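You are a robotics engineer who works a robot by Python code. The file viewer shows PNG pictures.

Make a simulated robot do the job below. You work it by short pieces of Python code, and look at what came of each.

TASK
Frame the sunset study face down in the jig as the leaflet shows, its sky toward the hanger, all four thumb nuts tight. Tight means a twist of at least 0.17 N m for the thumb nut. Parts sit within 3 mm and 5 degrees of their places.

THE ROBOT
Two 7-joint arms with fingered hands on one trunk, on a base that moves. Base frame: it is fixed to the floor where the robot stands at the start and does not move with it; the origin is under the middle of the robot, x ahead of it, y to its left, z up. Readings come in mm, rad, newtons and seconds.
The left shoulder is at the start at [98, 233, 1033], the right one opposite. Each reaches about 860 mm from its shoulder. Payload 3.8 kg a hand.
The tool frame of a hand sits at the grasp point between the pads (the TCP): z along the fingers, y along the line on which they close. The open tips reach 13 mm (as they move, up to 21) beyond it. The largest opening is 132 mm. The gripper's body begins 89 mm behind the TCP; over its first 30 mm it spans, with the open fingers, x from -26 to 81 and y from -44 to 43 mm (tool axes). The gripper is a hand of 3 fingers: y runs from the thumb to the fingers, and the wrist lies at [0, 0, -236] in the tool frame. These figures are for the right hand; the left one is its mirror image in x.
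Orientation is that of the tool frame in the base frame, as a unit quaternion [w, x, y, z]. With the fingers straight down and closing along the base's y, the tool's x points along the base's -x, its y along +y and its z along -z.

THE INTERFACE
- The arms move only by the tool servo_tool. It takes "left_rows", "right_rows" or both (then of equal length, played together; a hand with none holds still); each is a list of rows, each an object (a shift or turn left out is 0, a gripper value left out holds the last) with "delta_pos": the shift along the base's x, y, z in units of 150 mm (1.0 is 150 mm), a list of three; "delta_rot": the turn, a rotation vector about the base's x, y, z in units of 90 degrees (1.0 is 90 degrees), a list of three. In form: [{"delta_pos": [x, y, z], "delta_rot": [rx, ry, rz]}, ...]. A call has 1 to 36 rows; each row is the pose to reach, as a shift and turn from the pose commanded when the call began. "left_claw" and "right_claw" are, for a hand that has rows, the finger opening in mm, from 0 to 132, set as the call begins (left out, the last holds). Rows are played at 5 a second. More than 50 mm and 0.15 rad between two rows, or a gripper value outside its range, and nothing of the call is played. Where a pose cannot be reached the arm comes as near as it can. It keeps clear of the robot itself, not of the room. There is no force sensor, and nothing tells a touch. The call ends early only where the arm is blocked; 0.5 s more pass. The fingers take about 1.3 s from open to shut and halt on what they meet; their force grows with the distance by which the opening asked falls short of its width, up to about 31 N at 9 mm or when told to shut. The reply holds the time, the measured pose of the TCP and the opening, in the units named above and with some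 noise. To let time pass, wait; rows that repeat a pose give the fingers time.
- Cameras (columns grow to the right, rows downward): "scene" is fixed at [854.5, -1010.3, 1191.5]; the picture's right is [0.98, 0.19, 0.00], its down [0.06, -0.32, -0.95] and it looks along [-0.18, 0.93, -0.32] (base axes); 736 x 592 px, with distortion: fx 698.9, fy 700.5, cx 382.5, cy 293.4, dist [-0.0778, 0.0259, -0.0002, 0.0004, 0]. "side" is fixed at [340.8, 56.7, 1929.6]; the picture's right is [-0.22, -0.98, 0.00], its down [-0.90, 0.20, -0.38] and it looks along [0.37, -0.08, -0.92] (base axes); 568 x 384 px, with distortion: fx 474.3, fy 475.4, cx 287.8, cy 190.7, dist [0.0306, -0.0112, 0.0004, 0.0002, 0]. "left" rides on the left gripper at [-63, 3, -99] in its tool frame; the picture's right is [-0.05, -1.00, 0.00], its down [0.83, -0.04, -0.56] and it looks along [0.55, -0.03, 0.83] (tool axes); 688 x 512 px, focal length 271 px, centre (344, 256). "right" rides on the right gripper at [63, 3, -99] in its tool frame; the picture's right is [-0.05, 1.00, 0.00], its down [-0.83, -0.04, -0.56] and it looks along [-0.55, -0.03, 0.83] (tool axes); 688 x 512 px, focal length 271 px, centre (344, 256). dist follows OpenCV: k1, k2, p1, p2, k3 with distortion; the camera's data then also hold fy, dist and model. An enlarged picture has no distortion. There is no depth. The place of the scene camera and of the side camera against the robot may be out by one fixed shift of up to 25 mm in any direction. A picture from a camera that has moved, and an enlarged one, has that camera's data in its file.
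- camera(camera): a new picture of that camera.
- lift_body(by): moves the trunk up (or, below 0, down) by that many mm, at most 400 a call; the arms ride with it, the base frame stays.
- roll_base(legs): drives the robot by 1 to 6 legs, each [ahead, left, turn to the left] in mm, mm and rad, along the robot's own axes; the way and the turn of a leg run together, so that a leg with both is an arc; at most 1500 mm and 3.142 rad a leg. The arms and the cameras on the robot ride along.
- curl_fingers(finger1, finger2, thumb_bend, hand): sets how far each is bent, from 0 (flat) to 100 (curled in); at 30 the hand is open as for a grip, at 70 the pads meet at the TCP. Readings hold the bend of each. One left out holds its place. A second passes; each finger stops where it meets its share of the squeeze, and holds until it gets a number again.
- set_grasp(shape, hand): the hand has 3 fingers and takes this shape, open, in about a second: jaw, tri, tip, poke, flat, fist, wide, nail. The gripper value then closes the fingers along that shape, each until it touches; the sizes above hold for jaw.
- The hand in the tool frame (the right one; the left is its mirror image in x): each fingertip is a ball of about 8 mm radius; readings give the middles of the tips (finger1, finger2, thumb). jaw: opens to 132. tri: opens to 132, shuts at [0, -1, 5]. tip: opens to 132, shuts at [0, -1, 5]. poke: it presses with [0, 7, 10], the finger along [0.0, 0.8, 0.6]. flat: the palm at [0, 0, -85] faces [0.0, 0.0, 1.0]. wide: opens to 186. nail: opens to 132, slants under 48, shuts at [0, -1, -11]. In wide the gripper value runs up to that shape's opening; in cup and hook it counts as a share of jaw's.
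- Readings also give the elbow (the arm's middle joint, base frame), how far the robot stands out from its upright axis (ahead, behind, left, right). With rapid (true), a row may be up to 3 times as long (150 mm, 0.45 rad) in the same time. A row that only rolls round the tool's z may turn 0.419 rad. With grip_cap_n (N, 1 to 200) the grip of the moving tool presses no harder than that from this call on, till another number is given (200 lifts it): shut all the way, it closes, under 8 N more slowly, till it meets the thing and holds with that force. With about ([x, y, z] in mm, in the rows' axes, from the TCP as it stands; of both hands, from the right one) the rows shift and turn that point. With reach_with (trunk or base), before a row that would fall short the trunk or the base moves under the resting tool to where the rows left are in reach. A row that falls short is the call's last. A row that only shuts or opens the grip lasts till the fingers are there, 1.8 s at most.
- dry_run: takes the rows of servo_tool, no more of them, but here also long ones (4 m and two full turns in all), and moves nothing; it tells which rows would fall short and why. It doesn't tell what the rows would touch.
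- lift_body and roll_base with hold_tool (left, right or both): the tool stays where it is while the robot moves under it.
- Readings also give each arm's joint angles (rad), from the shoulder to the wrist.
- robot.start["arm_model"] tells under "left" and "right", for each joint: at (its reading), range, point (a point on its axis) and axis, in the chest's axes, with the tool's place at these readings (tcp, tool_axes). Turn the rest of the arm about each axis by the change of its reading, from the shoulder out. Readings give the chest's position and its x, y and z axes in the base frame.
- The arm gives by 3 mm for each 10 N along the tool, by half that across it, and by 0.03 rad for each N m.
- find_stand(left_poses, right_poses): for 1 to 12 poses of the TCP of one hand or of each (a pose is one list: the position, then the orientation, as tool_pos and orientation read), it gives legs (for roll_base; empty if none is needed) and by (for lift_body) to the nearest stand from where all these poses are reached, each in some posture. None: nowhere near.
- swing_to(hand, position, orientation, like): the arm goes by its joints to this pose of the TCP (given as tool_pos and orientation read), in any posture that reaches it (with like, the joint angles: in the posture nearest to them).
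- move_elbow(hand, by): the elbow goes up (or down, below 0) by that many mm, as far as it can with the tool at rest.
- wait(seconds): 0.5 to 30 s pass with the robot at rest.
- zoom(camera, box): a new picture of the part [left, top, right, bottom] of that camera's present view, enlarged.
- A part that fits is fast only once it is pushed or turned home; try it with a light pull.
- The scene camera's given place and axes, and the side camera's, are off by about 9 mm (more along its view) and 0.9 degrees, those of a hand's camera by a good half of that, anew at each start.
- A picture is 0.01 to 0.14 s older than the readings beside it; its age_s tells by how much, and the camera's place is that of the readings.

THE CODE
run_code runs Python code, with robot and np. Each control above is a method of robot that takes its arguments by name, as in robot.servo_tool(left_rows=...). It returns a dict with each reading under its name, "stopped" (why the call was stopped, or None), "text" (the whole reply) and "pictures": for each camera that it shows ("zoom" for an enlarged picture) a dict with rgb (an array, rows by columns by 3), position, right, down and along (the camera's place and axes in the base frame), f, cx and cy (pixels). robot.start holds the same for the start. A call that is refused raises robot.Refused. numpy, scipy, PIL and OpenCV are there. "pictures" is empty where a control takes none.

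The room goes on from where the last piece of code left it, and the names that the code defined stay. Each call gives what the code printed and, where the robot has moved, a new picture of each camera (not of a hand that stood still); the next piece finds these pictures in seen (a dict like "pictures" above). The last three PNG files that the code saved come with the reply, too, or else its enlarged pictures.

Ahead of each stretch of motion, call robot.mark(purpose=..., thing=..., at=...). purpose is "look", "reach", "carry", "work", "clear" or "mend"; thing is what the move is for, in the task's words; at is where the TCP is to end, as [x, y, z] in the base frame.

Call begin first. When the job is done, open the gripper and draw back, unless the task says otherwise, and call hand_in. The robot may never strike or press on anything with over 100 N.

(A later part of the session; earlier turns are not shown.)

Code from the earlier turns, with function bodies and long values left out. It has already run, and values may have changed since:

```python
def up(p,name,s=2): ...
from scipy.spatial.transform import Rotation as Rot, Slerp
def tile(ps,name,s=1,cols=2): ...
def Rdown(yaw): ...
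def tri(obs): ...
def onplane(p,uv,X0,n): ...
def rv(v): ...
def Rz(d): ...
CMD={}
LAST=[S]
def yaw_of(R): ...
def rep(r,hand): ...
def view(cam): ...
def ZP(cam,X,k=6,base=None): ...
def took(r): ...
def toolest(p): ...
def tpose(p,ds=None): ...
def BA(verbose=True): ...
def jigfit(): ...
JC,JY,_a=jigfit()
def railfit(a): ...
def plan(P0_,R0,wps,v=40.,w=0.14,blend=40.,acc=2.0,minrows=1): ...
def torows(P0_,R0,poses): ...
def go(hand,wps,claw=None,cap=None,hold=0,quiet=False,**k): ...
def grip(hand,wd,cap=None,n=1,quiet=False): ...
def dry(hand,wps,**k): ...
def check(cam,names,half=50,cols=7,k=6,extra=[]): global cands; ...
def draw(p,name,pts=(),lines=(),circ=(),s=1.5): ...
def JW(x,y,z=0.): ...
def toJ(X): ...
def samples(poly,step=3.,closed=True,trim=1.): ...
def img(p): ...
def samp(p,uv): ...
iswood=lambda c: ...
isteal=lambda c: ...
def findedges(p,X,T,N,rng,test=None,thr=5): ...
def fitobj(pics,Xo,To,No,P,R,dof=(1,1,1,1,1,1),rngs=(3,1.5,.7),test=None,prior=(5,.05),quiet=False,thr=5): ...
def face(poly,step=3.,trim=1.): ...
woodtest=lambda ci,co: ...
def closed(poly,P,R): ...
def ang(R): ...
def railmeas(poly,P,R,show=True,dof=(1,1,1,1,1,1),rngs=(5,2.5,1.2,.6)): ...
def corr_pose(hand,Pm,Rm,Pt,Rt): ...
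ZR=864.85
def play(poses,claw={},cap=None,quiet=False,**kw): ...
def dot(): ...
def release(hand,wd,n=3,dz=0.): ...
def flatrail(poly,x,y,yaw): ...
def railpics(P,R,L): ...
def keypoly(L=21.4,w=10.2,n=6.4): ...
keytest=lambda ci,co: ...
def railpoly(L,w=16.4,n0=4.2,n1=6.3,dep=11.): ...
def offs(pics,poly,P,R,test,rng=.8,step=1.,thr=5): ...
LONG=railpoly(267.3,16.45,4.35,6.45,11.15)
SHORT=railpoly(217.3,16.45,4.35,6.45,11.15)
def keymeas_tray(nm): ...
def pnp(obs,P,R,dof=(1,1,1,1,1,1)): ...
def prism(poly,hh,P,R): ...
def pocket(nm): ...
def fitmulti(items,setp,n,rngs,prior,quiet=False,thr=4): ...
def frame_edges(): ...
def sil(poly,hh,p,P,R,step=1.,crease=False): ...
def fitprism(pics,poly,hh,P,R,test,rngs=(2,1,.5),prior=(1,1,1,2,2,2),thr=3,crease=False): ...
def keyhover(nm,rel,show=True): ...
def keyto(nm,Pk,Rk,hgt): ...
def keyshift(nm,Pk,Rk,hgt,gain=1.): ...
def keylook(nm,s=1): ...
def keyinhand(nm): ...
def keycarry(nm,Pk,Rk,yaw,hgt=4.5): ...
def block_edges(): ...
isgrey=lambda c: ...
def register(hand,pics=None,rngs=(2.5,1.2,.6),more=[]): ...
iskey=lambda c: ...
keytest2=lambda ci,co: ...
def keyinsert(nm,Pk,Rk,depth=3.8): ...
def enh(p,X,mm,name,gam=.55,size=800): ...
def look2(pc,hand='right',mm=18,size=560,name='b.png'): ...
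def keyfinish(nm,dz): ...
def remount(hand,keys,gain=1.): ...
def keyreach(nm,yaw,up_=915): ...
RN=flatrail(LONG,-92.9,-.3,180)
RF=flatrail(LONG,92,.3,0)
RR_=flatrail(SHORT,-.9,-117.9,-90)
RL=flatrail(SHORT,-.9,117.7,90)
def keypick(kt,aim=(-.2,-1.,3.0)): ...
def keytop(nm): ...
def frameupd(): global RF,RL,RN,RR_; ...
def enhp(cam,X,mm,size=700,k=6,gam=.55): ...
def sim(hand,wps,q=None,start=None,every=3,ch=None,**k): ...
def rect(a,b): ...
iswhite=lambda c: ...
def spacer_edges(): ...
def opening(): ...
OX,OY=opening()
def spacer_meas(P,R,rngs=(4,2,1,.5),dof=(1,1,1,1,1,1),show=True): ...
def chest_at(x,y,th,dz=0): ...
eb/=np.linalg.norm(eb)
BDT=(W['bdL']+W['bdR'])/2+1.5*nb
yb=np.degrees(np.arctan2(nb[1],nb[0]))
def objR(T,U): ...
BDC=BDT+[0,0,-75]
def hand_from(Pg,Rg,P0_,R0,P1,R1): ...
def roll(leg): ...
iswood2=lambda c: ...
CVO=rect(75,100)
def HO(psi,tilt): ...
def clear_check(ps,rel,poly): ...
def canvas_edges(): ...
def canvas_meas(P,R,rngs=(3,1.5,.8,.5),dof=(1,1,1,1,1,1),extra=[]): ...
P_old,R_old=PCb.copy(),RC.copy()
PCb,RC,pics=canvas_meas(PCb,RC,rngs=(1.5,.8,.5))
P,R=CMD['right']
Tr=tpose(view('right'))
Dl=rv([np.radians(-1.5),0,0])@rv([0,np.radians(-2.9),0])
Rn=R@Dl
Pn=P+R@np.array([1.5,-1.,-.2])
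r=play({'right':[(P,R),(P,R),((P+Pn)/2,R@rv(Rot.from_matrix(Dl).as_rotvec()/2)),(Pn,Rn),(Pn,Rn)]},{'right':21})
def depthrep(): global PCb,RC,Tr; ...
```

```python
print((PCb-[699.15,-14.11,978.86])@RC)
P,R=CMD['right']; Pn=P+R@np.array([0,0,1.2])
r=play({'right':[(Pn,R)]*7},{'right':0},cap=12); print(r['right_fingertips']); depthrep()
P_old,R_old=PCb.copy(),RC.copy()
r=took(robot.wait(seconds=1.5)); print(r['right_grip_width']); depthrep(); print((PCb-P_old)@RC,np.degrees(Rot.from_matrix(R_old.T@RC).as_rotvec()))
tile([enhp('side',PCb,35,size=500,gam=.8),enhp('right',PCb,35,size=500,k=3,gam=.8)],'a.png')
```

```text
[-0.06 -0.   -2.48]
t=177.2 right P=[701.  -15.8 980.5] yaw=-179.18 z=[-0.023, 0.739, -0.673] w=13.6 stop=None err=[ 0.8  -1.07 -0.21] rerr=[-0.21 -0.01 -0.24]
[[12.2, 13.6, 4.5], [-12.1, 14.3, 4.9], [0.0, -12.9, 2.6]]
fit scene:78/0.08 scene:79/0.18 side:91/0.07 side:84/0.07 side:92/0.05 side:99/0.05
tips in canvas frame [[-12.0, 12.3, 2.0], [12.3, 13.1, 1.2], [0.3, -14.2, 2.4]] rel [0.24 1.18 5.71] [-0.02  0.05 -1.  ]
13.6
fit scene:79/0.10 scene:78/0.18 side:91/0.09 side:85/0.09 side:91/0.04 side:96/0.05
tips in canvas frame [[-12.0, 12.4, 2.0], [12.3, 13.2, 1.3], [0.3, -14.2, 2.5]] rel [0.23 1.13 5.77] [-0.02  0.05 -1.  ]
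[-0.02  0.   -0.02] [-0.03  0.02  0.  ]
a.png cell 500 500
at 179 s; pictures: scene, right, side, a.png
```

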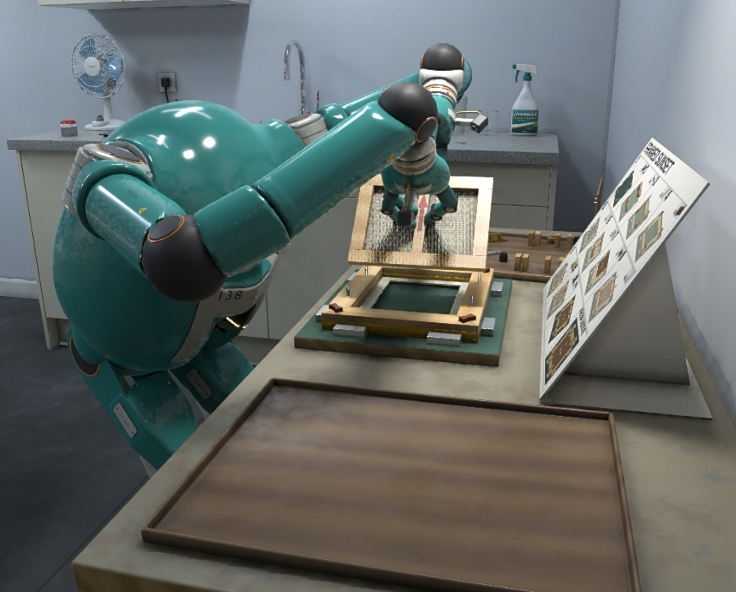

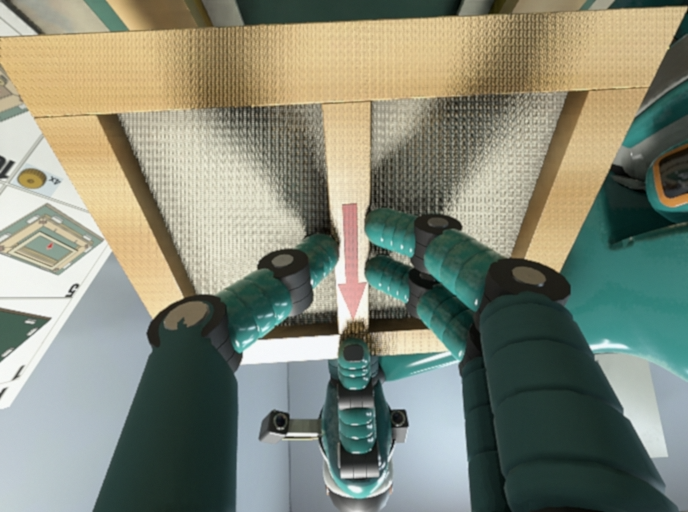

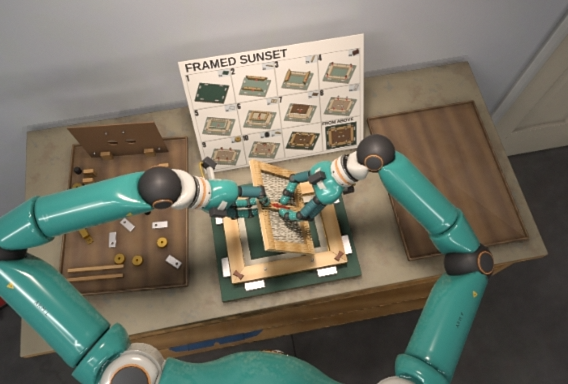

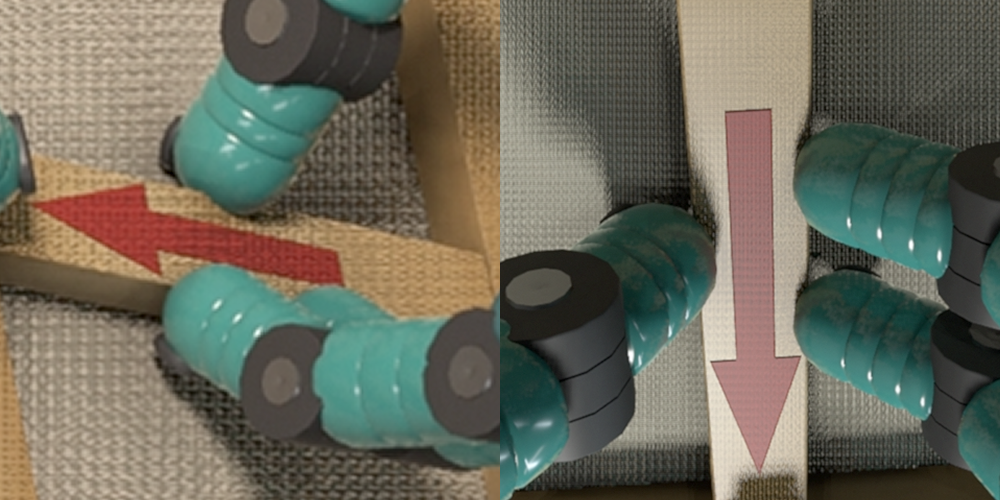

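```python
robot.mark(purpose='clear',thing='sunset study',at=[700,200,1040])
P_old,R_old=PCb.copy(),RC.copy()
r=release('left',32,n=4); depthrep(); print((PCb-P_old)@RC,np.degrees(Rot.from_matrix(R_old.T@RC).as_rotvec())); dot()
Pn,Rn=corr_pose('right',PCb,RC,JW(OX,OY,ZR+14+4),Rz(JY)); P,R=CMD['right']; sl=Slerp([0,1],Rot.from_matrix([R,Rn]))
wpsR=[((P+Pn)/2*[1,1,0]+[0,-10,965],sl(.55).as_matrix()),(Pn+[0,0,32],Rn),(Pn,Rn,12)]
Tr=tpose(view('right')); CVR=((PCb-Tr[0])@Tr[1],Tr[1].T@RC); clear_check(plan(P,R,wpsR,v=25,w=.11)[:-5],CVR,CVO-[0,0,14]); dry('right',wpsR)
```

```text
open 32.8
fit scene:48/0.04 scene:53/0.08 side:47/0.07 side:40/0.07 side:61/0.06 side:65/0.07
tips in canvas frame [[-11.5, 12.7, 0.2], [12.5, 12.7, -0.1], [-0.3, -14.2, -0.2]] rel [0.38 1.62 3.84] [ 0.    0.07 -1.  ]
[-0.28  0.37  1.57] [-1.42  0.93  0.32]
lowest 899.4066099181453 leaflet gap 134.87309725875514
17 every row is in reach
right fingertips at the last pose, as now bent (base frame): [[680.0, 10.0, 882.0], [704.0, 10.0, 882.0], [692.0, -16.0, 882.0]]
at 181 s; pictures: scene, left, side, dot.png
```

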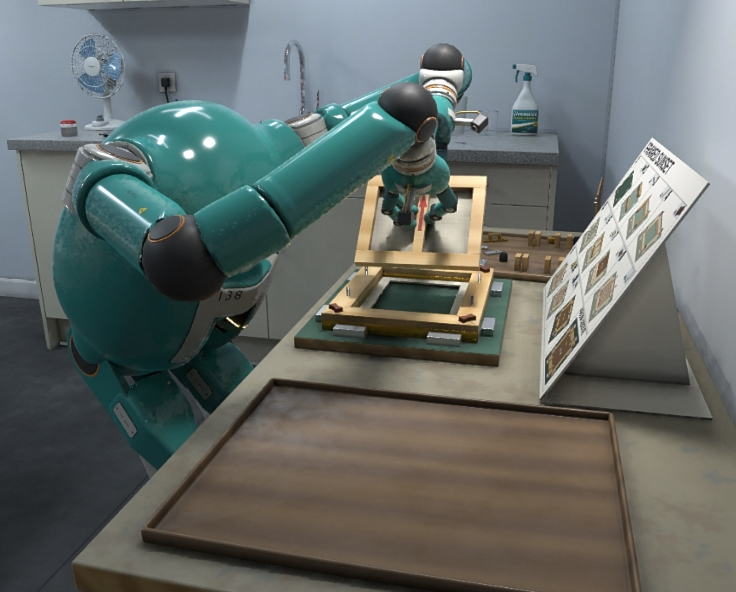

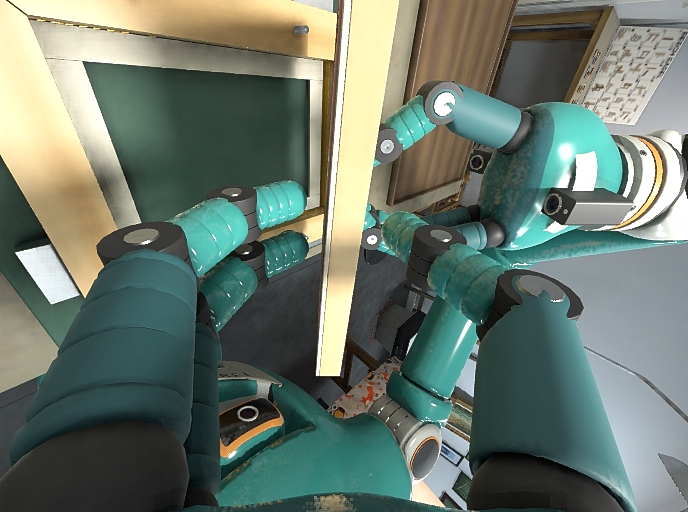

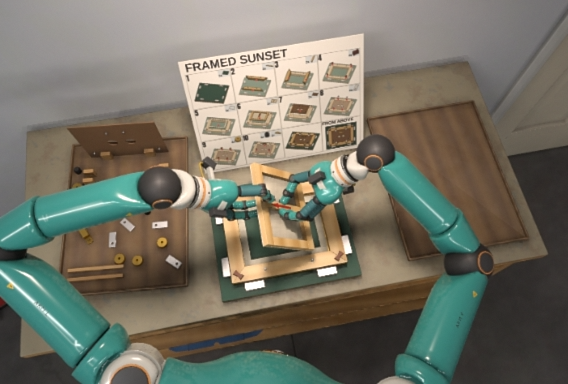

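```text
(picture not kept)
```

```python
pb=ZP('scene',PCb,4); ps_=ZP('side',PCb,3.5); pr=view('right')
tile([draw(p,None,lines=[closed(CVO,PCb,RC)],s=1) for p in (pb,ps_,pr)]+[enhp('right',PCb,35,size=500,k=3,gam=.8)],'a.png')
```

```text
a.png cell 736 589
at 181 s; pictures: a.png
```

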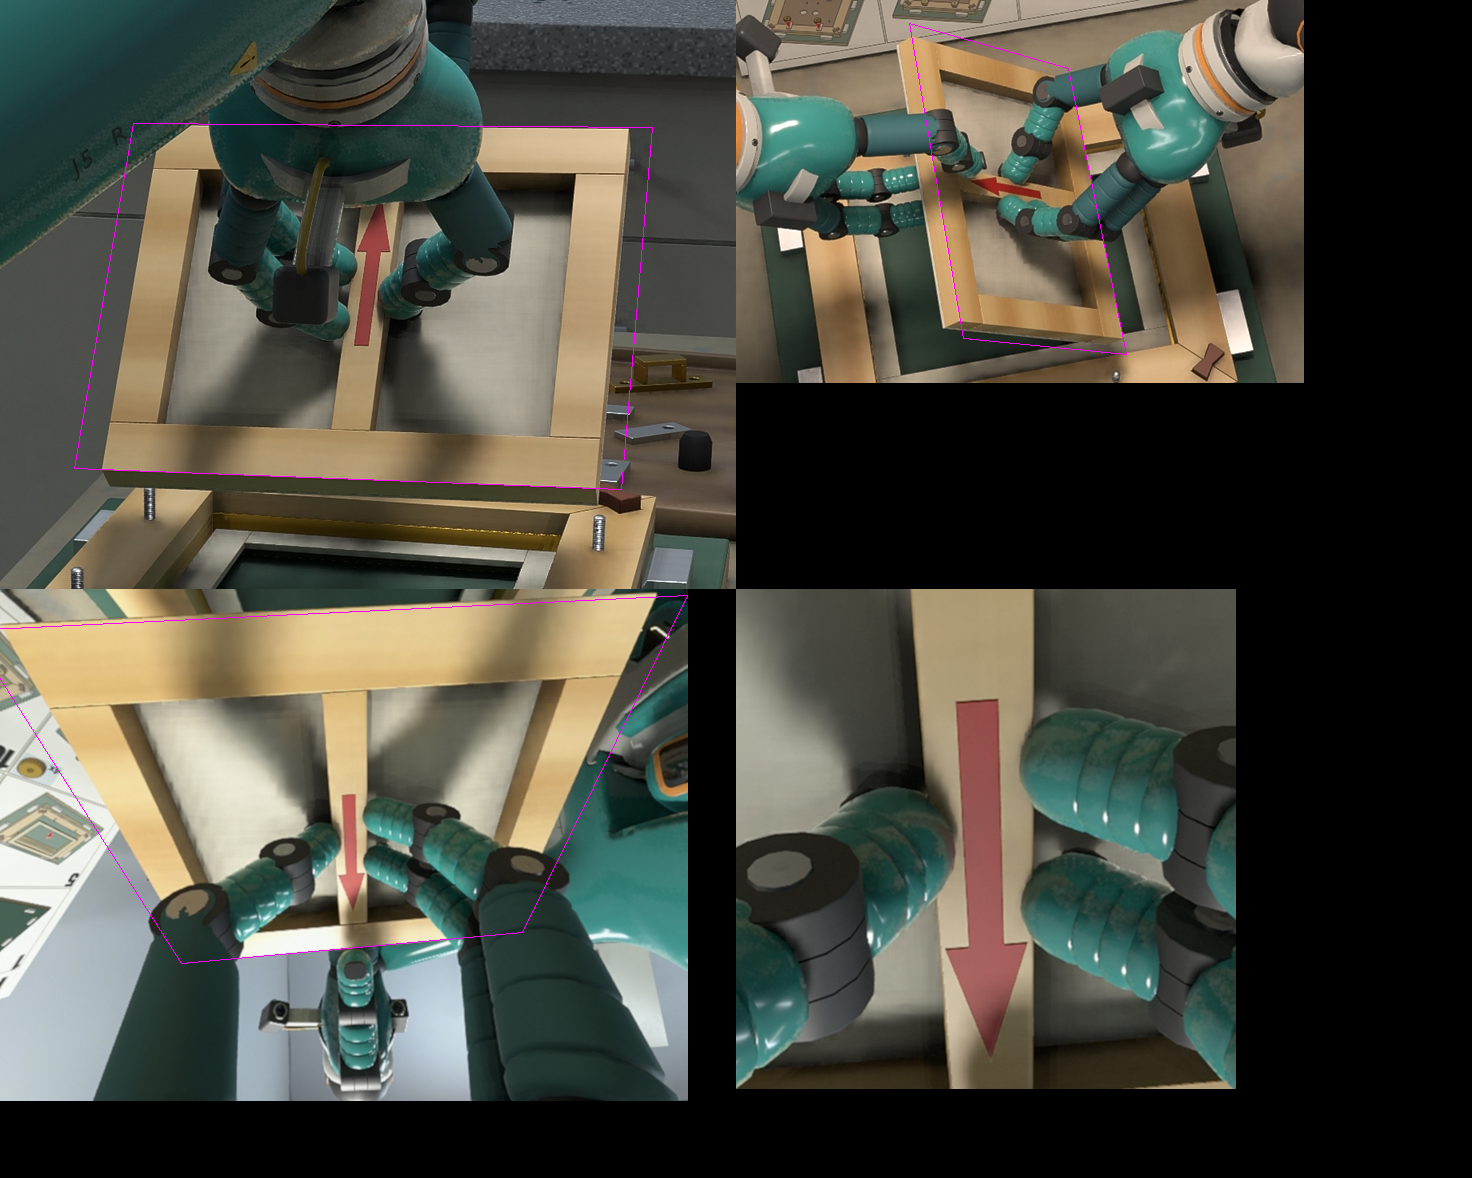

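```python
pb=ZP('scene',PCb,4); ps_=ZP('side',PCb,3.5); pl=view('left'); pbd=ZP('side',BDC,4)
up(pb,'a.png',1.6); tile([ps_,pbd],'b.png',s=1.5)
```

```text
b.png cell 852 574
at 181 s; pictures: a.png, b.png
```

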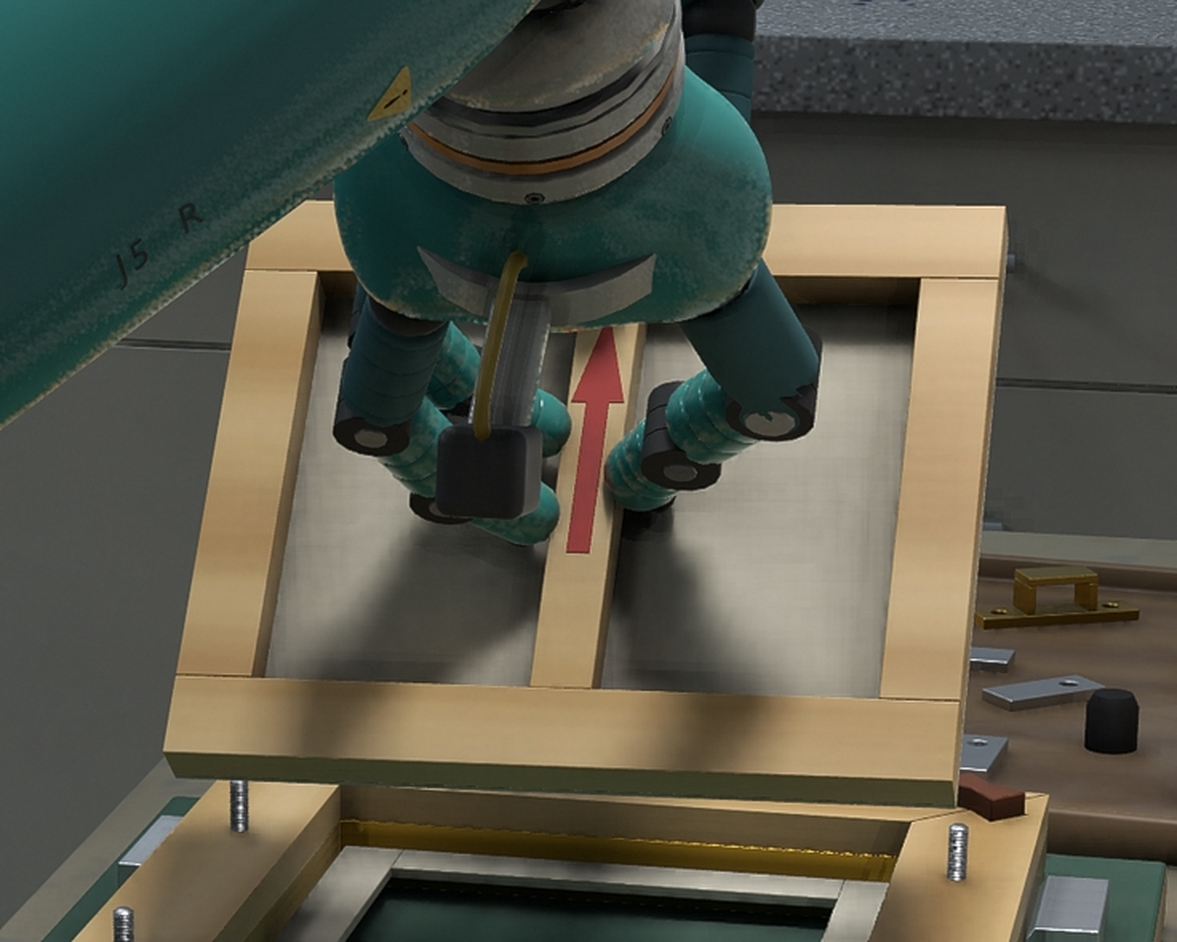

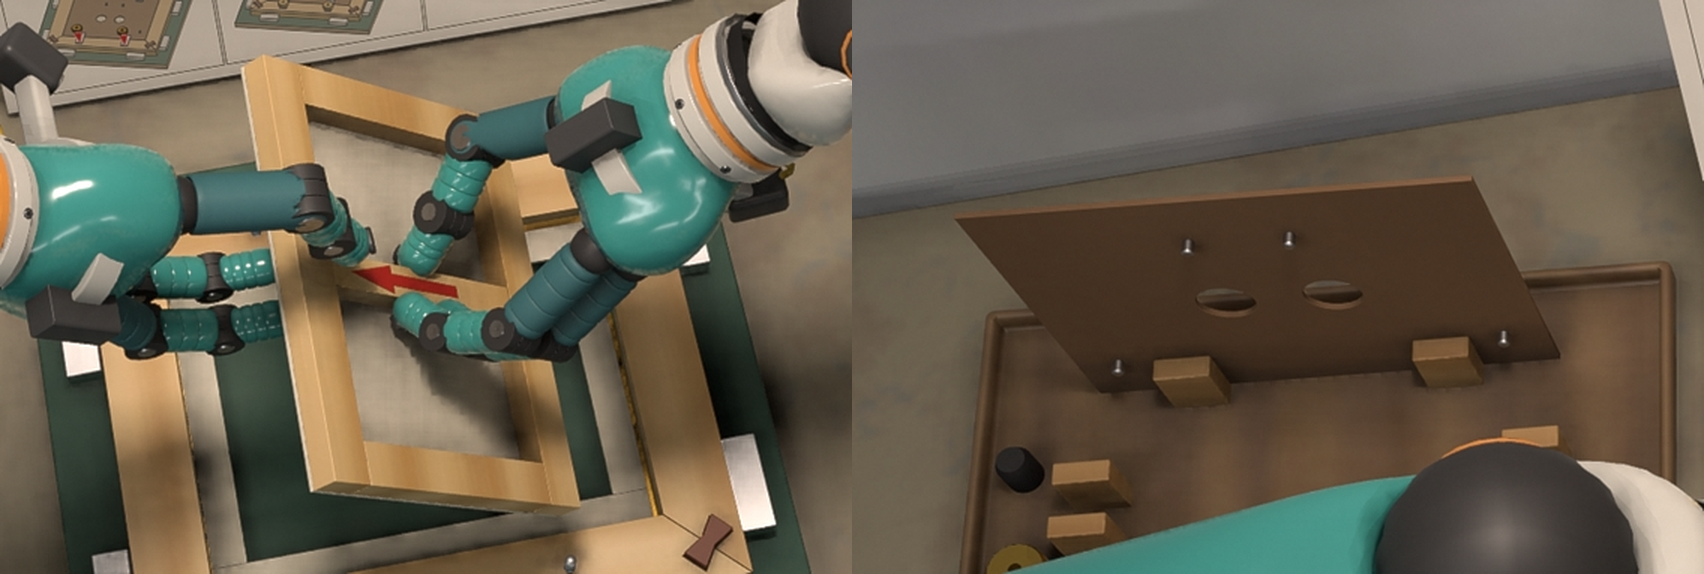

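```python
a=lambda *u: np.array(u)/1.6; b=lambda *u: np.array(u)/1.5
TRc,e1=tri([(pb,a(1006,206)),(ps_,b(264,55))]); BLc,e2=tri([(pb,a(163,752)),(ps_,b(579,507))]); ITL,e3=tri([(pb,a(318,271)),(ps_,b(364,442))]); ITR,e4=tri([(pb,a(919,278)),(ps_,b(305,103))]); IBL,e5=tri([(pb,a(251,677)),(ps_,b(543,463))])
for n,X,e_ in (('TR',TRc,e1),('BL',BLc,e2),('ITL',ITL,e3),('ITR',ITR,e4),('IBL',IBL,e5)): print(n,(X-PCb)@RC,e_)
for u in ((955,781),(163,752),(531,686),(593,688)): print((onplane(pb,a(*u),PCb,RC[:,2])-PCb)@RC)
print('front',(onplane(ps_,b(243,64),PCb+75*RC[:,0],RC[:,0])-PCb)@RC,(onplane(ps_,b(310,490),PCb+75*RC[:,0],RC[:,0])-PCb)@RC,(onplane(pb,a(958,808),PCb-75*RC[:,0],RC[:,0])-PCb)@RC,'cloth',(onplane(pb,a(860,305),PCb+55*RC[:,0],RC[:,0])-PCb)@RC)
r=LAST[0]; print(r['right_grip_width'],r['left_grip_width'],r['text'].split('\n')[-1])
```

```text
TR [ 74.65 -91.13  -0.35] [0.09 0.09]
BL [-74.6   89.33  -0.69] [0.38 0.38]
ITL [54.91 71.51 -0.56] [0.2 0.2]
ITR [ 54.91 -73.06  -0.22] [0.45 0.45]
IBL [-54.94  71.44  -0.08] [0.16 0.16]
[-74.94 -91.53   0.  ]
[-75.05  89.48  -0.  ]
[-54.97   5.91  -0.  ]
[-54.96  -8.37  -0.  ]
front [ 75.   -92.12 -12.16] [ 75.    88.37 -14.12] [-75.   -91.28 -13.51] cloth [ 55.   -57.81 -12.74]
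12.5 32.8 chest axes: [[0.8099, -0.2899, -0.5099], [0.337, 0.9415, 0.0], [0.4801, -0.1718, 0.8602]]
at 181 s; pictures: none, as the robot has not moved
```

```python
CVO=rect(75,90.4); PCb,RC,pics=canvas_meas(PCb-1*RC[:,1],RC,rngs=(2.5,1.2,.6)); print(offs(pics,CVO,PCb,RC,lambda a,b:iswood2(a) and not isteal(b),rng=1.5,step=4))
depthrep(); CVR=((PCb-Tr[0])@Tr[1],Tr[1].T@RC)
Pn,Rn=corr_pose('right',PCb,RC,JW(OX,OY,ZR+14+5),Rz(JY)); P,R=CMD['right']; sl=Slerp([0,1],Rot.from_matrix([R,Rn]))
wpsR=[((P+Pn)/2*[1,1,0]+[0,-10,965],sl(.55).as_matrix()),(Pn+[0,0,32],Rn),(Pn,Rn,12)]
Pl,Rl=CMD['left']; RGb=Rdown(yb+180); BG=BDT-55*eb; sl2=Slerp([0,1],Rot.from_matrix([Rl,RGb]))
wpsL=[(Pl-40*Rl[:,2],Rl,20),([790,230,1035],sl2(.6).as_matrix()),(BG+[0,0,26],RGb,30)]
dry('left',wpsL)
pL=plan(Pl,Rl,wpsL,blend=20); pR=[(P,R)]*5+plan(P,R,wpsR,v=25,w=.11)
mind=min(np.linalg.norm((pr_[0]+pr_[1]@CVR[0]+samples(rect(75,100),10)[0]@(pr_[1]@CVR[1]).T)-(pl_[0]+5*pl_[1][:,2]),axis=1).min() for pr_,pl_ in list(zip(pR,pL))[5:]); print('left tips to canvas rim',mind)
robot.mark(purpose='carry',thing='sunset study',at=[float(Pn[0]),float(Pn[1]),866])
r=play({'left':pL,'right':pR},{'left':None}); print(r['right_fingertips'])
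def cvhover(z,show=True):
    global PCb,RC
    PCb,RC,pics=canvas_meas(JW(OX,OY,z),Rz(JY),rngs=(4,2,1,.5)); print('canvas',toJ(PCb)-[OX,OY,0],ang(RC)-[JY,0,0],offs(pics,CVO,PCb,RC,lambda a,b:iswood2(a) and not isteal(b),rng=1.5,step=4))
    if show: tile([draw(p,None,lines=[closed(CVO,PCb,RC)],s=1) for p in (ZP('scene',PCb,3.6),ZP('side',PCb,3.4))],'a.png')
cvhover(ZR+19)
```

```text
fit scene:82/0.13 scene:88/0.13 side:79/0.08 side:69/0.08 side:89/0.06 side:92/0.07
[0.1  0.07 0.06 0.1 ]
fit scene:82/0.14 scene:88/0.13 side:79/0.08 side:69/0.06 side:89/0.06 side:92/0.06
tips in canvas frame [[-11.5, 13.5, 0.2], [12.5, 13.5, -0.1], [-0.2, -13.4, -0.1]] rel [0.38 0.82 3.84] [ 0.    0.07 -1.  ]
17 every row is in reach
left fingertips at the last pose, as now bent (base frame): [[957.0, 300.0, 996.0], [955.0, 276.0, 996.0], [1004.0, 282.0, 997.0]]
left tips to canvas rim 99.93304547571408
t=186.2 left P=[ 981.5  286.5 1000.5] yaw=171.97 z=[0.002, 0.001, -1.0] w=32.9 stop=None err=[ 1.22  0.73 -1.4 ] rerr=[ 0.08 -0.09 -0.56]
t=186.2 right P=[693.2  -3.8 886.2] yaw=88.51 z=[0.003, 0.072, -0.997] w=11.9 stop=None err=[ 0.59 -0.64 -1.1 ] rerr=[-0.05  0.27  0.02]
[[12.2, 12.8, 3.6], [-11.7, 12.3, 3.7], [0.6, -12.6, 3.0]]
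fit scene:92/0.08 scene:115/0.07 side:73/0.11 side:46/0.12 side:77/0.14 side:89/0.12
canvas [  0.4   -2.11 883.95] [ 0.26 -1.37 -0.33] [-0.03  0.05 -0.    0.05]
a.png cell 736 589
at 186 s; pictures: scene, right, left, side, a.png
```

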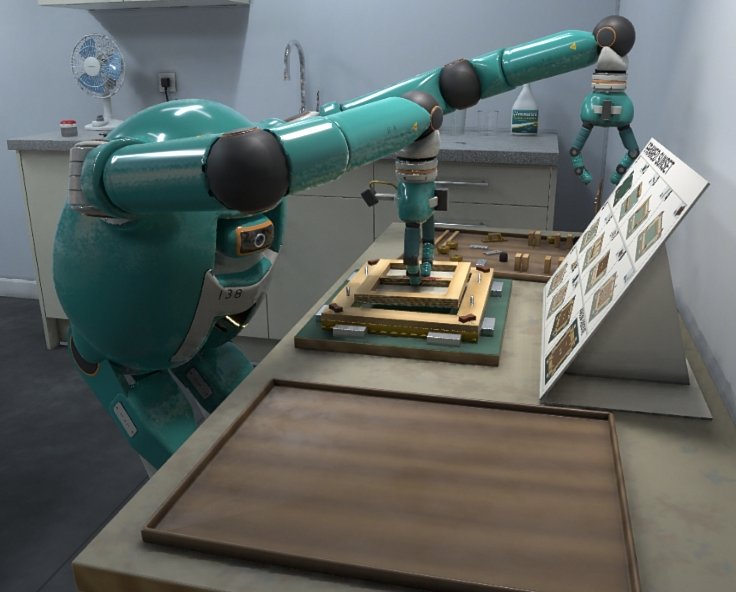

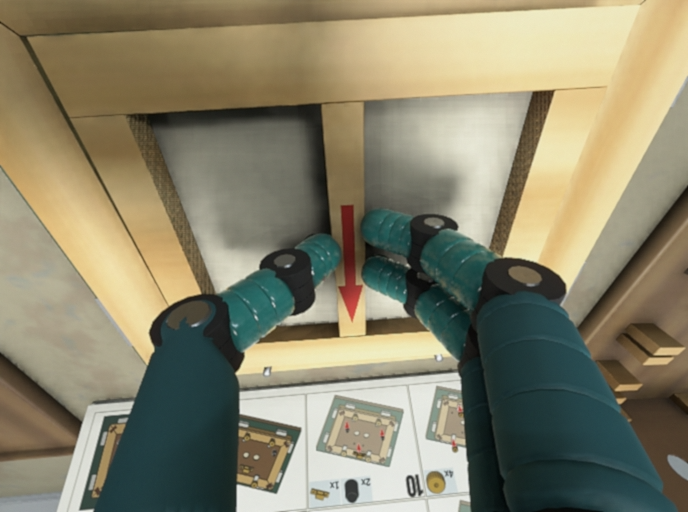

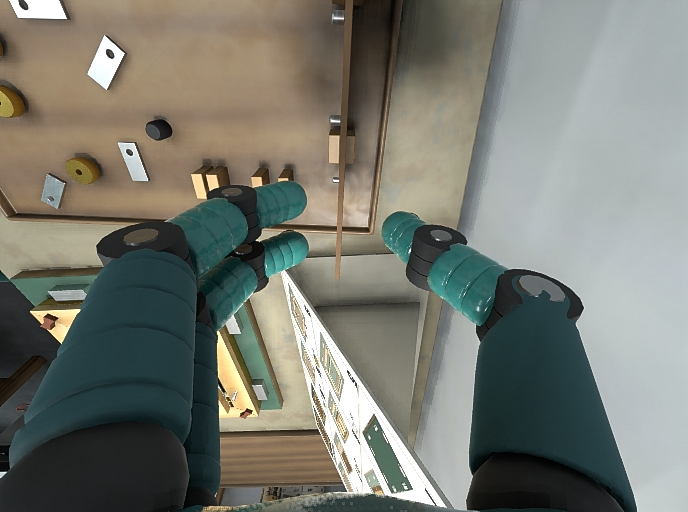

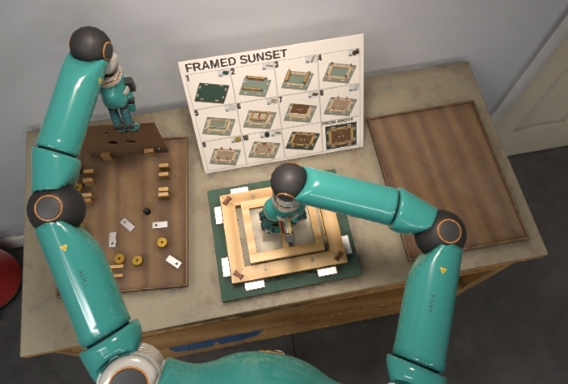

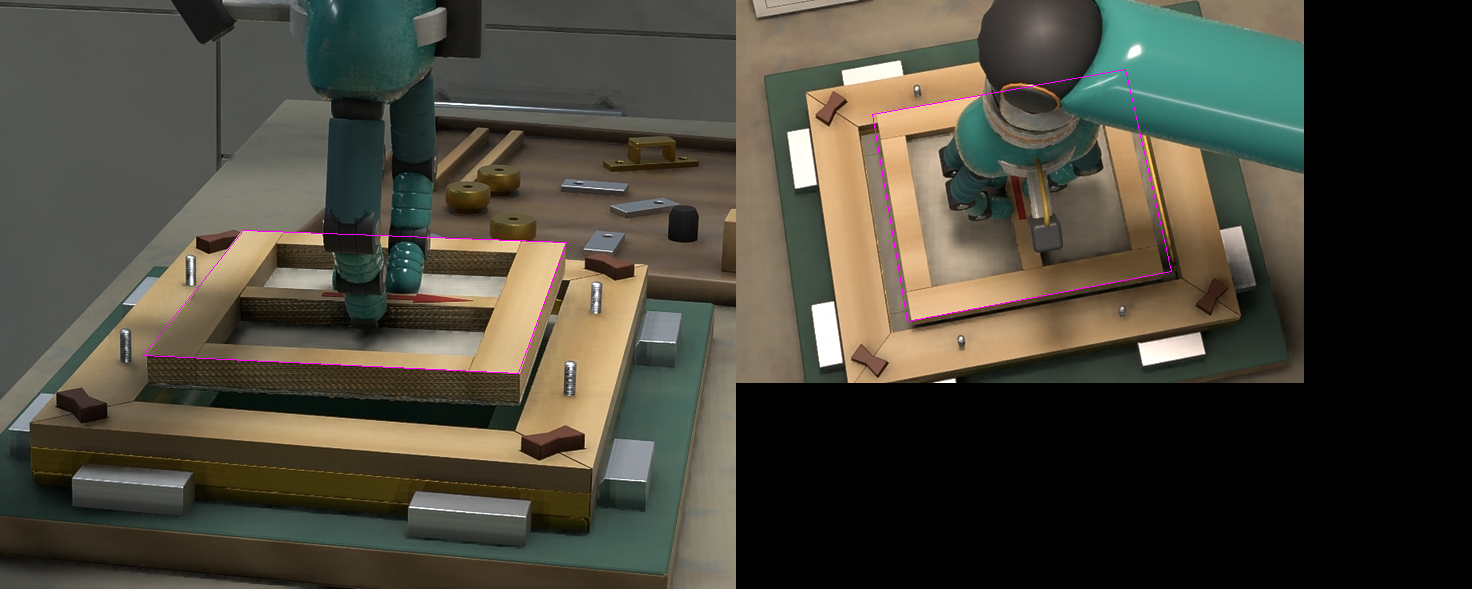

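```python
Pn,Rn=corr_pose('right',PCb,RC,JW(OX,OY,ZR+14+1.8),Rz(JY))
r=go('right',[(Pn,Rn,3)],acc=1); cvhover(ZR+15.8,False); dot()
```

```text
t=187.2 right P=[691.6  -1.4 882.4] yaw=88.36 z=[-0.017, 0.066, -0.998] w=11.9 stop=None err=[-0.75 -0.38 -1.56] rerr=[-0.05  0.05  0.21]
fit scene:71/0.05 scene:101/0.13 side:77/0.11 side:51/0.10 side:86/0.09 side:95/0.11
canvas [ -0.66  -2.47 880.62] [-0.12 -0.04  0.14] [-0.19 -0.01  0.07  0.1 ]
at 187 s; pictures: scene, right, side, dot.png
```

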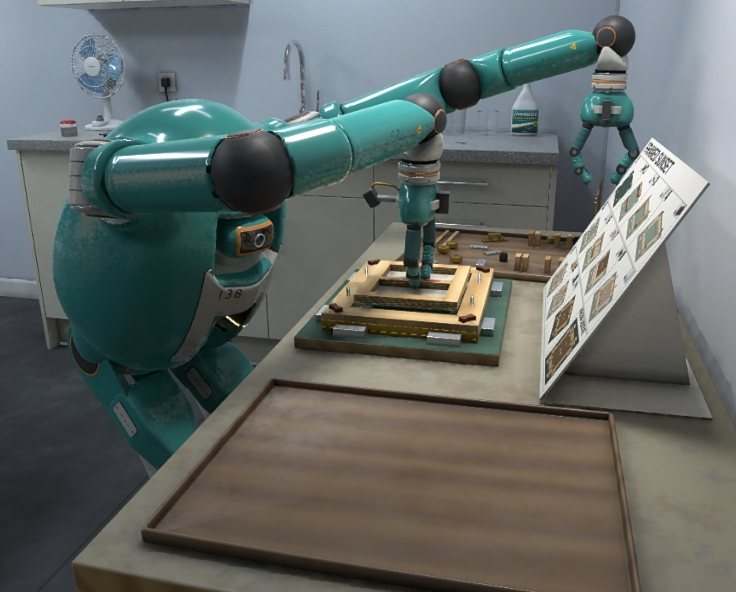

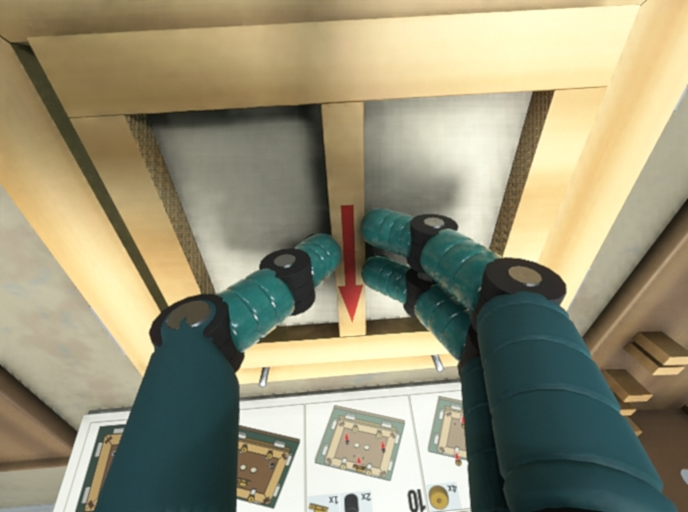

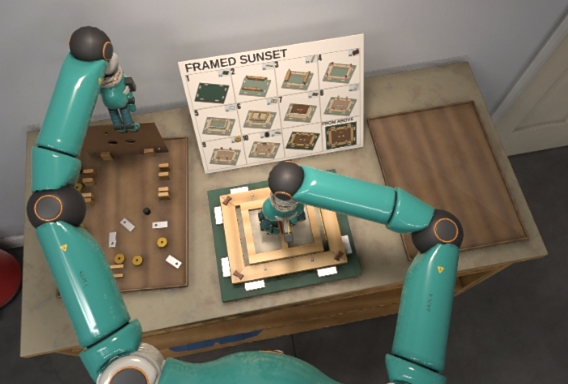

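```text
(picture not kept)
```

```python
pics=register('right'); Tr=tpose(pics[0]); print(Tr[0],toJ(Tr[0]+Tr[1]@CVR[0])-[OX,OY,0])
pr=view('right'); Lr=[closed(poly,*PR) for poly,PR in ((LONG,RN),(LONG,RF),(SHORT,RR_),(SHORT,RL))]
bar=np.array([[55,7.2,0],[55,-7.2,0],[-55,-7.2,0],[-55,7.2,0.]])
tile([draw(ZP('side',PCb,3.4),None,lines=[closed(CVO,PCb,RC),closed(bar,PCb,RC)]+Lr,s=1.6),draw(pr,None,lines=[closed(CVO,PCb,RC),closed(bar,PCb,RC)],s=1.2)],'a.png')
```

```text
fit right:36/0.02 right:24/0.01 right:65/0.02 right:37/0.04 right:3/0.12 right:3/0.87 right:9/0.13 x [ 0.6  -0.36 -0.2   0.03  0.23 -0.1 ]
[692.01  -1.69 882.87] [  0.2    1.77 879.1 ]
a.png cell 908 614
at 187 s; pictures: a.png
```

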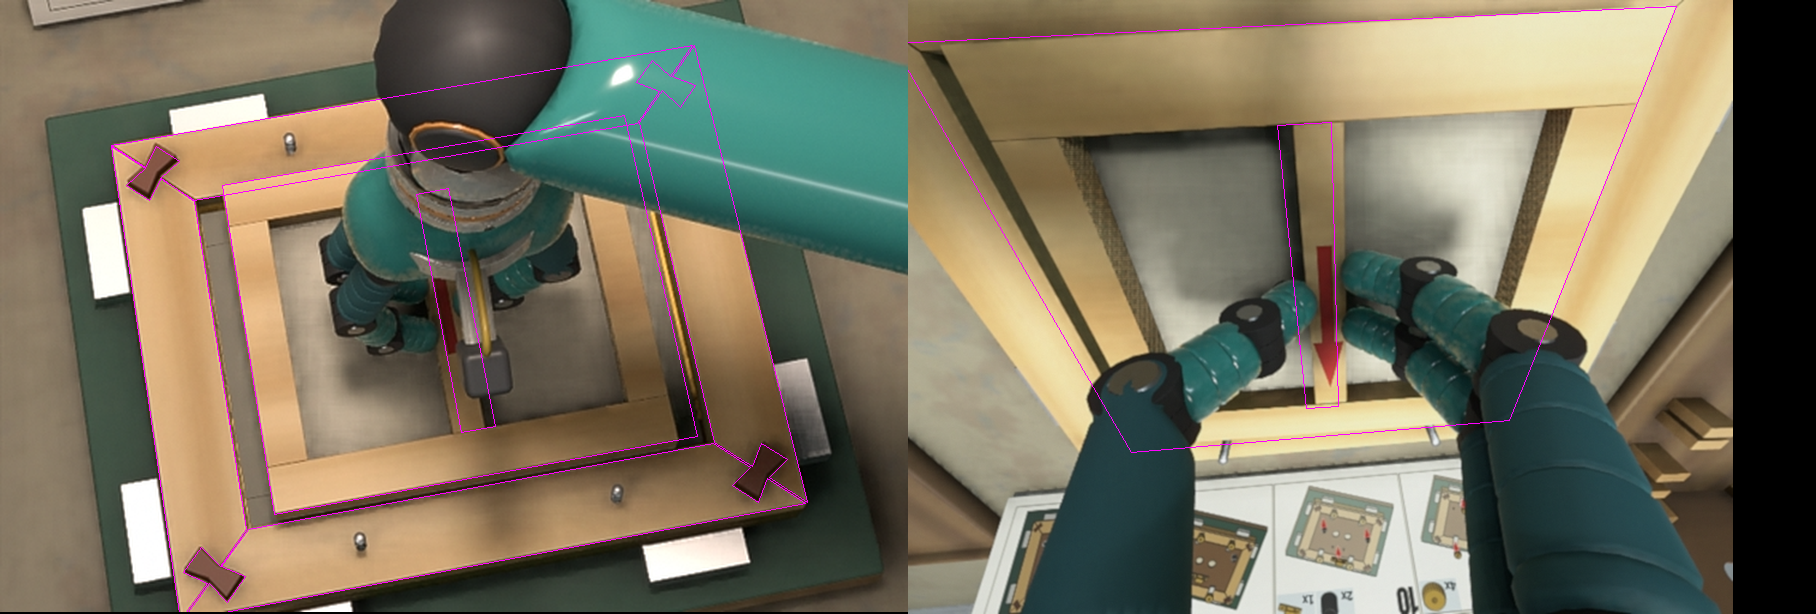

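```python
CVO=rect(75,86.3)
def cvhover(z,y=0.,show=False):
    global PCb,RC,CVO
    PCb,RC=JW(OX,OY+y,z),Rz(JY)
    for it in range(2):
        PCb,RC,pics=canvas_meas(PCb,RC,rngs=(3,1.5,.7)); o=offs(pics,CVO,PCb,RC,lambda a,b:iswood2(a) and not isteal(b),rng=3,step=4); CVO=rect(75,CVO[1,1]-(o[1]+o[3])/2); PCb=PCb+RC[:,1]*(o[3]-o[1])/2
    print('canvas',toJ(PCb)-[OX,OY,0],ang(RC)-[JY,0,0],o,'half width',CVO[1,1])
    if show: tile([draw(p,None,lines=[closed(CVO,PCb,RC)],s=1) for p in (ZP('scene',PCb,3.6),ZP('side',PCb,3.4))],'a.png')
cvhover(880.6,1.7)
Pn,Rn=corr_pose('right',PCb,RC,JW(OX,OY,ZR+14+1.),Rz(JY)); P,R=CMD['right']
r=play({'right':[(Pn,R)]*2}); cvhover(880,0,True)
```

```text
fit scene:94/0.07 scene:110/0.06 side:91/0.05 side:72/0.06 side:107/0.04 side:122/0.07
fit scene:93/0.06 scene:111/0.06 side:89/0.04 side:73/0.06 side:107/0.05 side:120/0.06
canvas [ -0.33   1.6  879.19] [ 0.02 -0.04 -0.82] [ 0.08 -0.01  0.06 -0.01] half width 86.34223796010272
t=187.8 right P=[693.   -2.7 884.5] yaw=88.36 z=[-0.017, 0.066, -0.998] w=11.9 stop=None err=[ 0.36 -0.14 -0.12] rerr=[-0.05  0.05  0.21]
fit scene:94/0.05 scene:112/0.07 side:96/0.04 side:75/0.07 side:107/0.05 side:120/0.07
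fit scene:94/0.05 scene:112/0.07 side:96/0.04 side:75/0.07 side:107/0.05 side:118/0.08
canvas [  0.12  -0.06 880.06] [ 0.84  1.49 -0.42] [ 0.11 -0.    0.07 -0.  ] half width 86.36016137307458
a.png cell 736 589
at 188 s; pictures: scene, side, a.png
```

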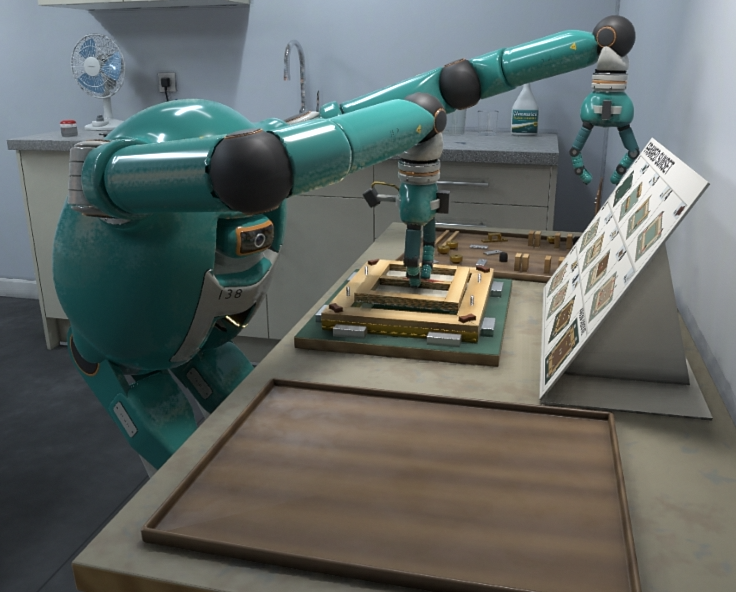

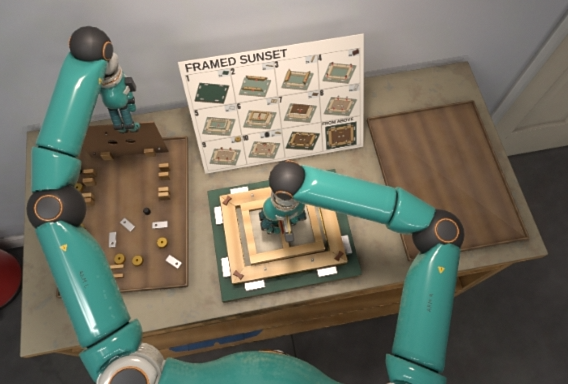

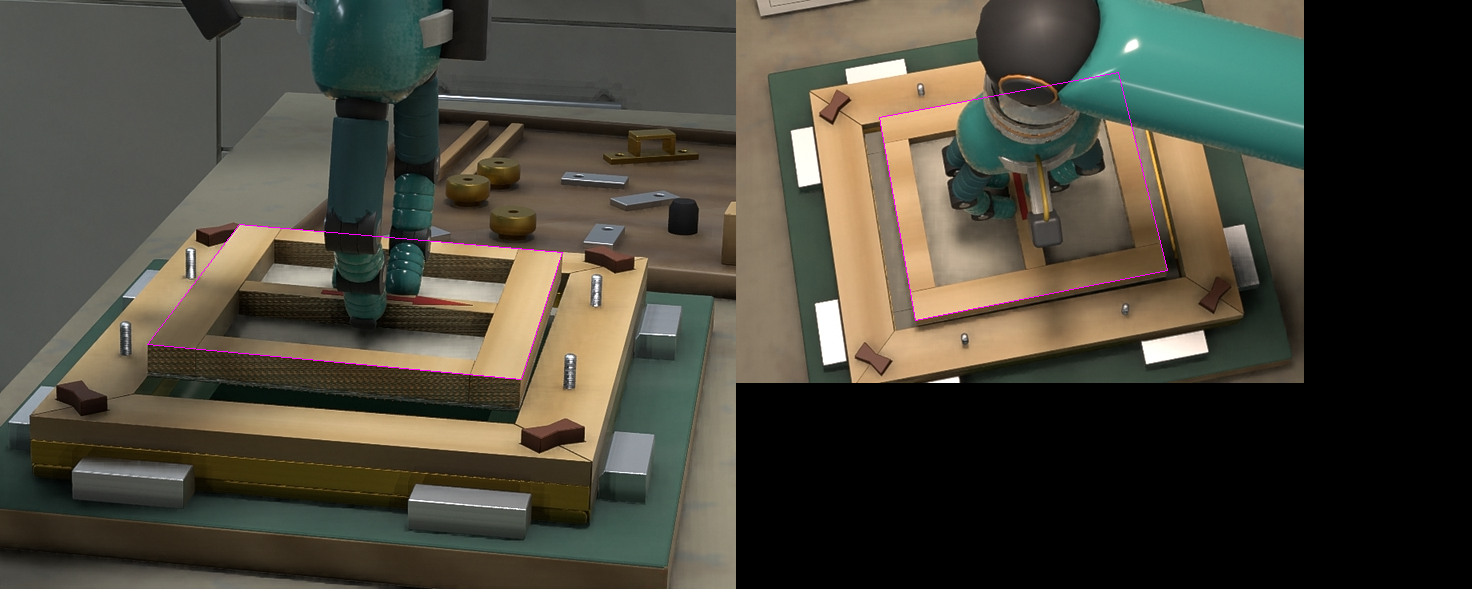

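```python
import time
cvhover(880.06,0,True)
print(CMD['right'][0],yaw_of(CMD['right'][1]))
tile([view('right')['rgb'],view('left')['rgb']],'b.png')
```

```text
(P0_, R0, wps, v=40.0, w=0.14, blend=40.0, acc=2.0, minrows=1)
fit scene:94/0.05 scene:112/0.08 side:96/0.04 side:75/0.07 side:107/0.05 side:120/0.07
fit scene:94/0.05 scene:112/0.08 side:96/0.04 side:75/0.07 side:107/0.05 side:118/0.08
canvas [  0.12  -0.07 880.07] [ 0.84  1.49 -0.42] [ 0.11 -0.    0.06 -0.  ] half width 86.3650593278142
a.png cell 736 589
[692.64  -2.56 884.62] 88.15473165479979
b.png cell 688 512
at 188 s; pictures: a.png, b.png
```

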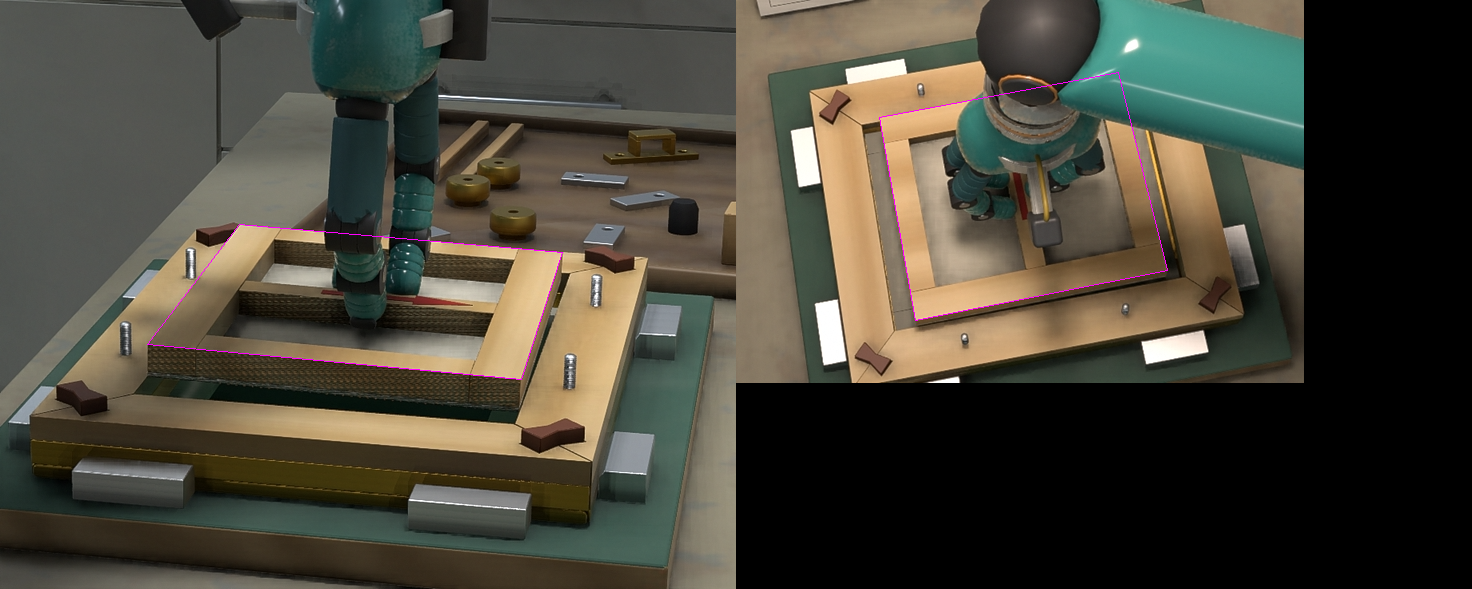

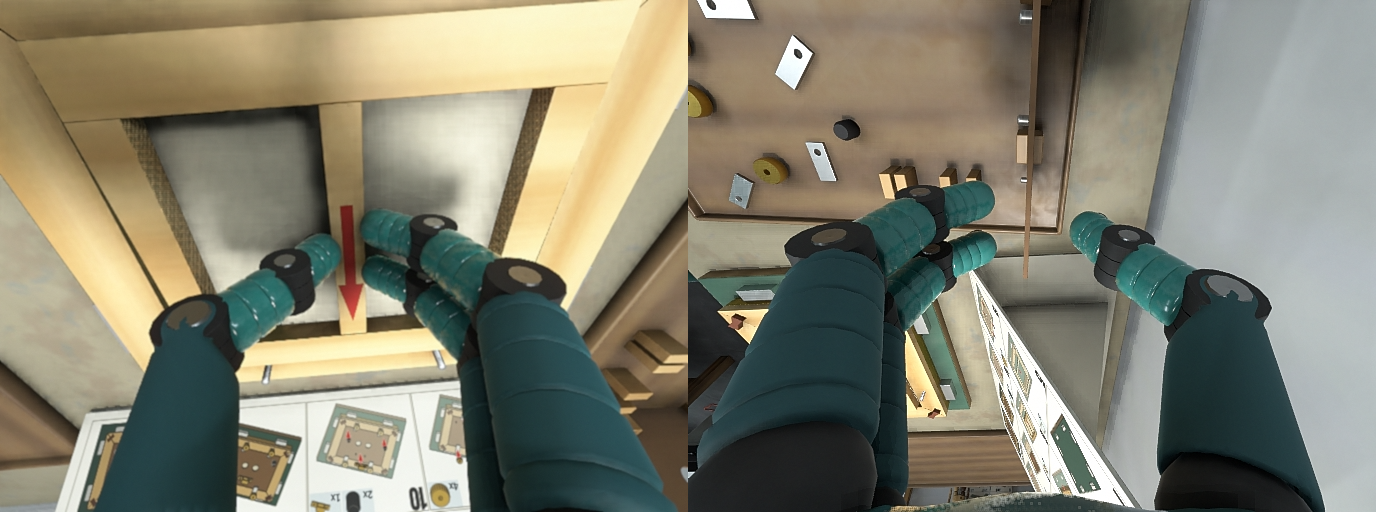

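```python
Pt,Rt=corr_pose('right',PCb,RC,JW(OX,OY,880.0),Rz(JY))
print(Pt,yaw_of(Rt),Rt[:,2])
robot.mark(purpose='carry',thing='sunset study',at=[float(Pt[0]),float(Pt[1]),866.5])
go('right',[(Pt,Rt)],minrows=2)
cvhover(880.0,0,False); dot()
```

```text
[692.4   -2.48 884.59] 87.41395425821567 [ 0.01  0.06 -1.  ]
t=188.4 right P=[692.6  -2.8 884. ] yaw=87.48 z=[0.005, 0.064, -0.998] w=11.9 stop=None err=[ 0.2  -0.32 -0.59] rerr=[0.23 0.31 0.09]
fit scene:96/0.09 scene:110/0.07 side:92/0.07 side:75/0.06 side:106/0.06 side:119/0.04
fit scene:95/0.09 scene:111/0.07 side:92/0.06 side:74/0.03 side:106/0.06 side:119/0.04
canvas [  0.01  -0.03 879.8 ] [ 0.22  0.84 -0.49] [-0.04 -0.01 -0.04  0.04] half width 86.28739706535005
at 188 s; pictures: scene, side, dot.png
```

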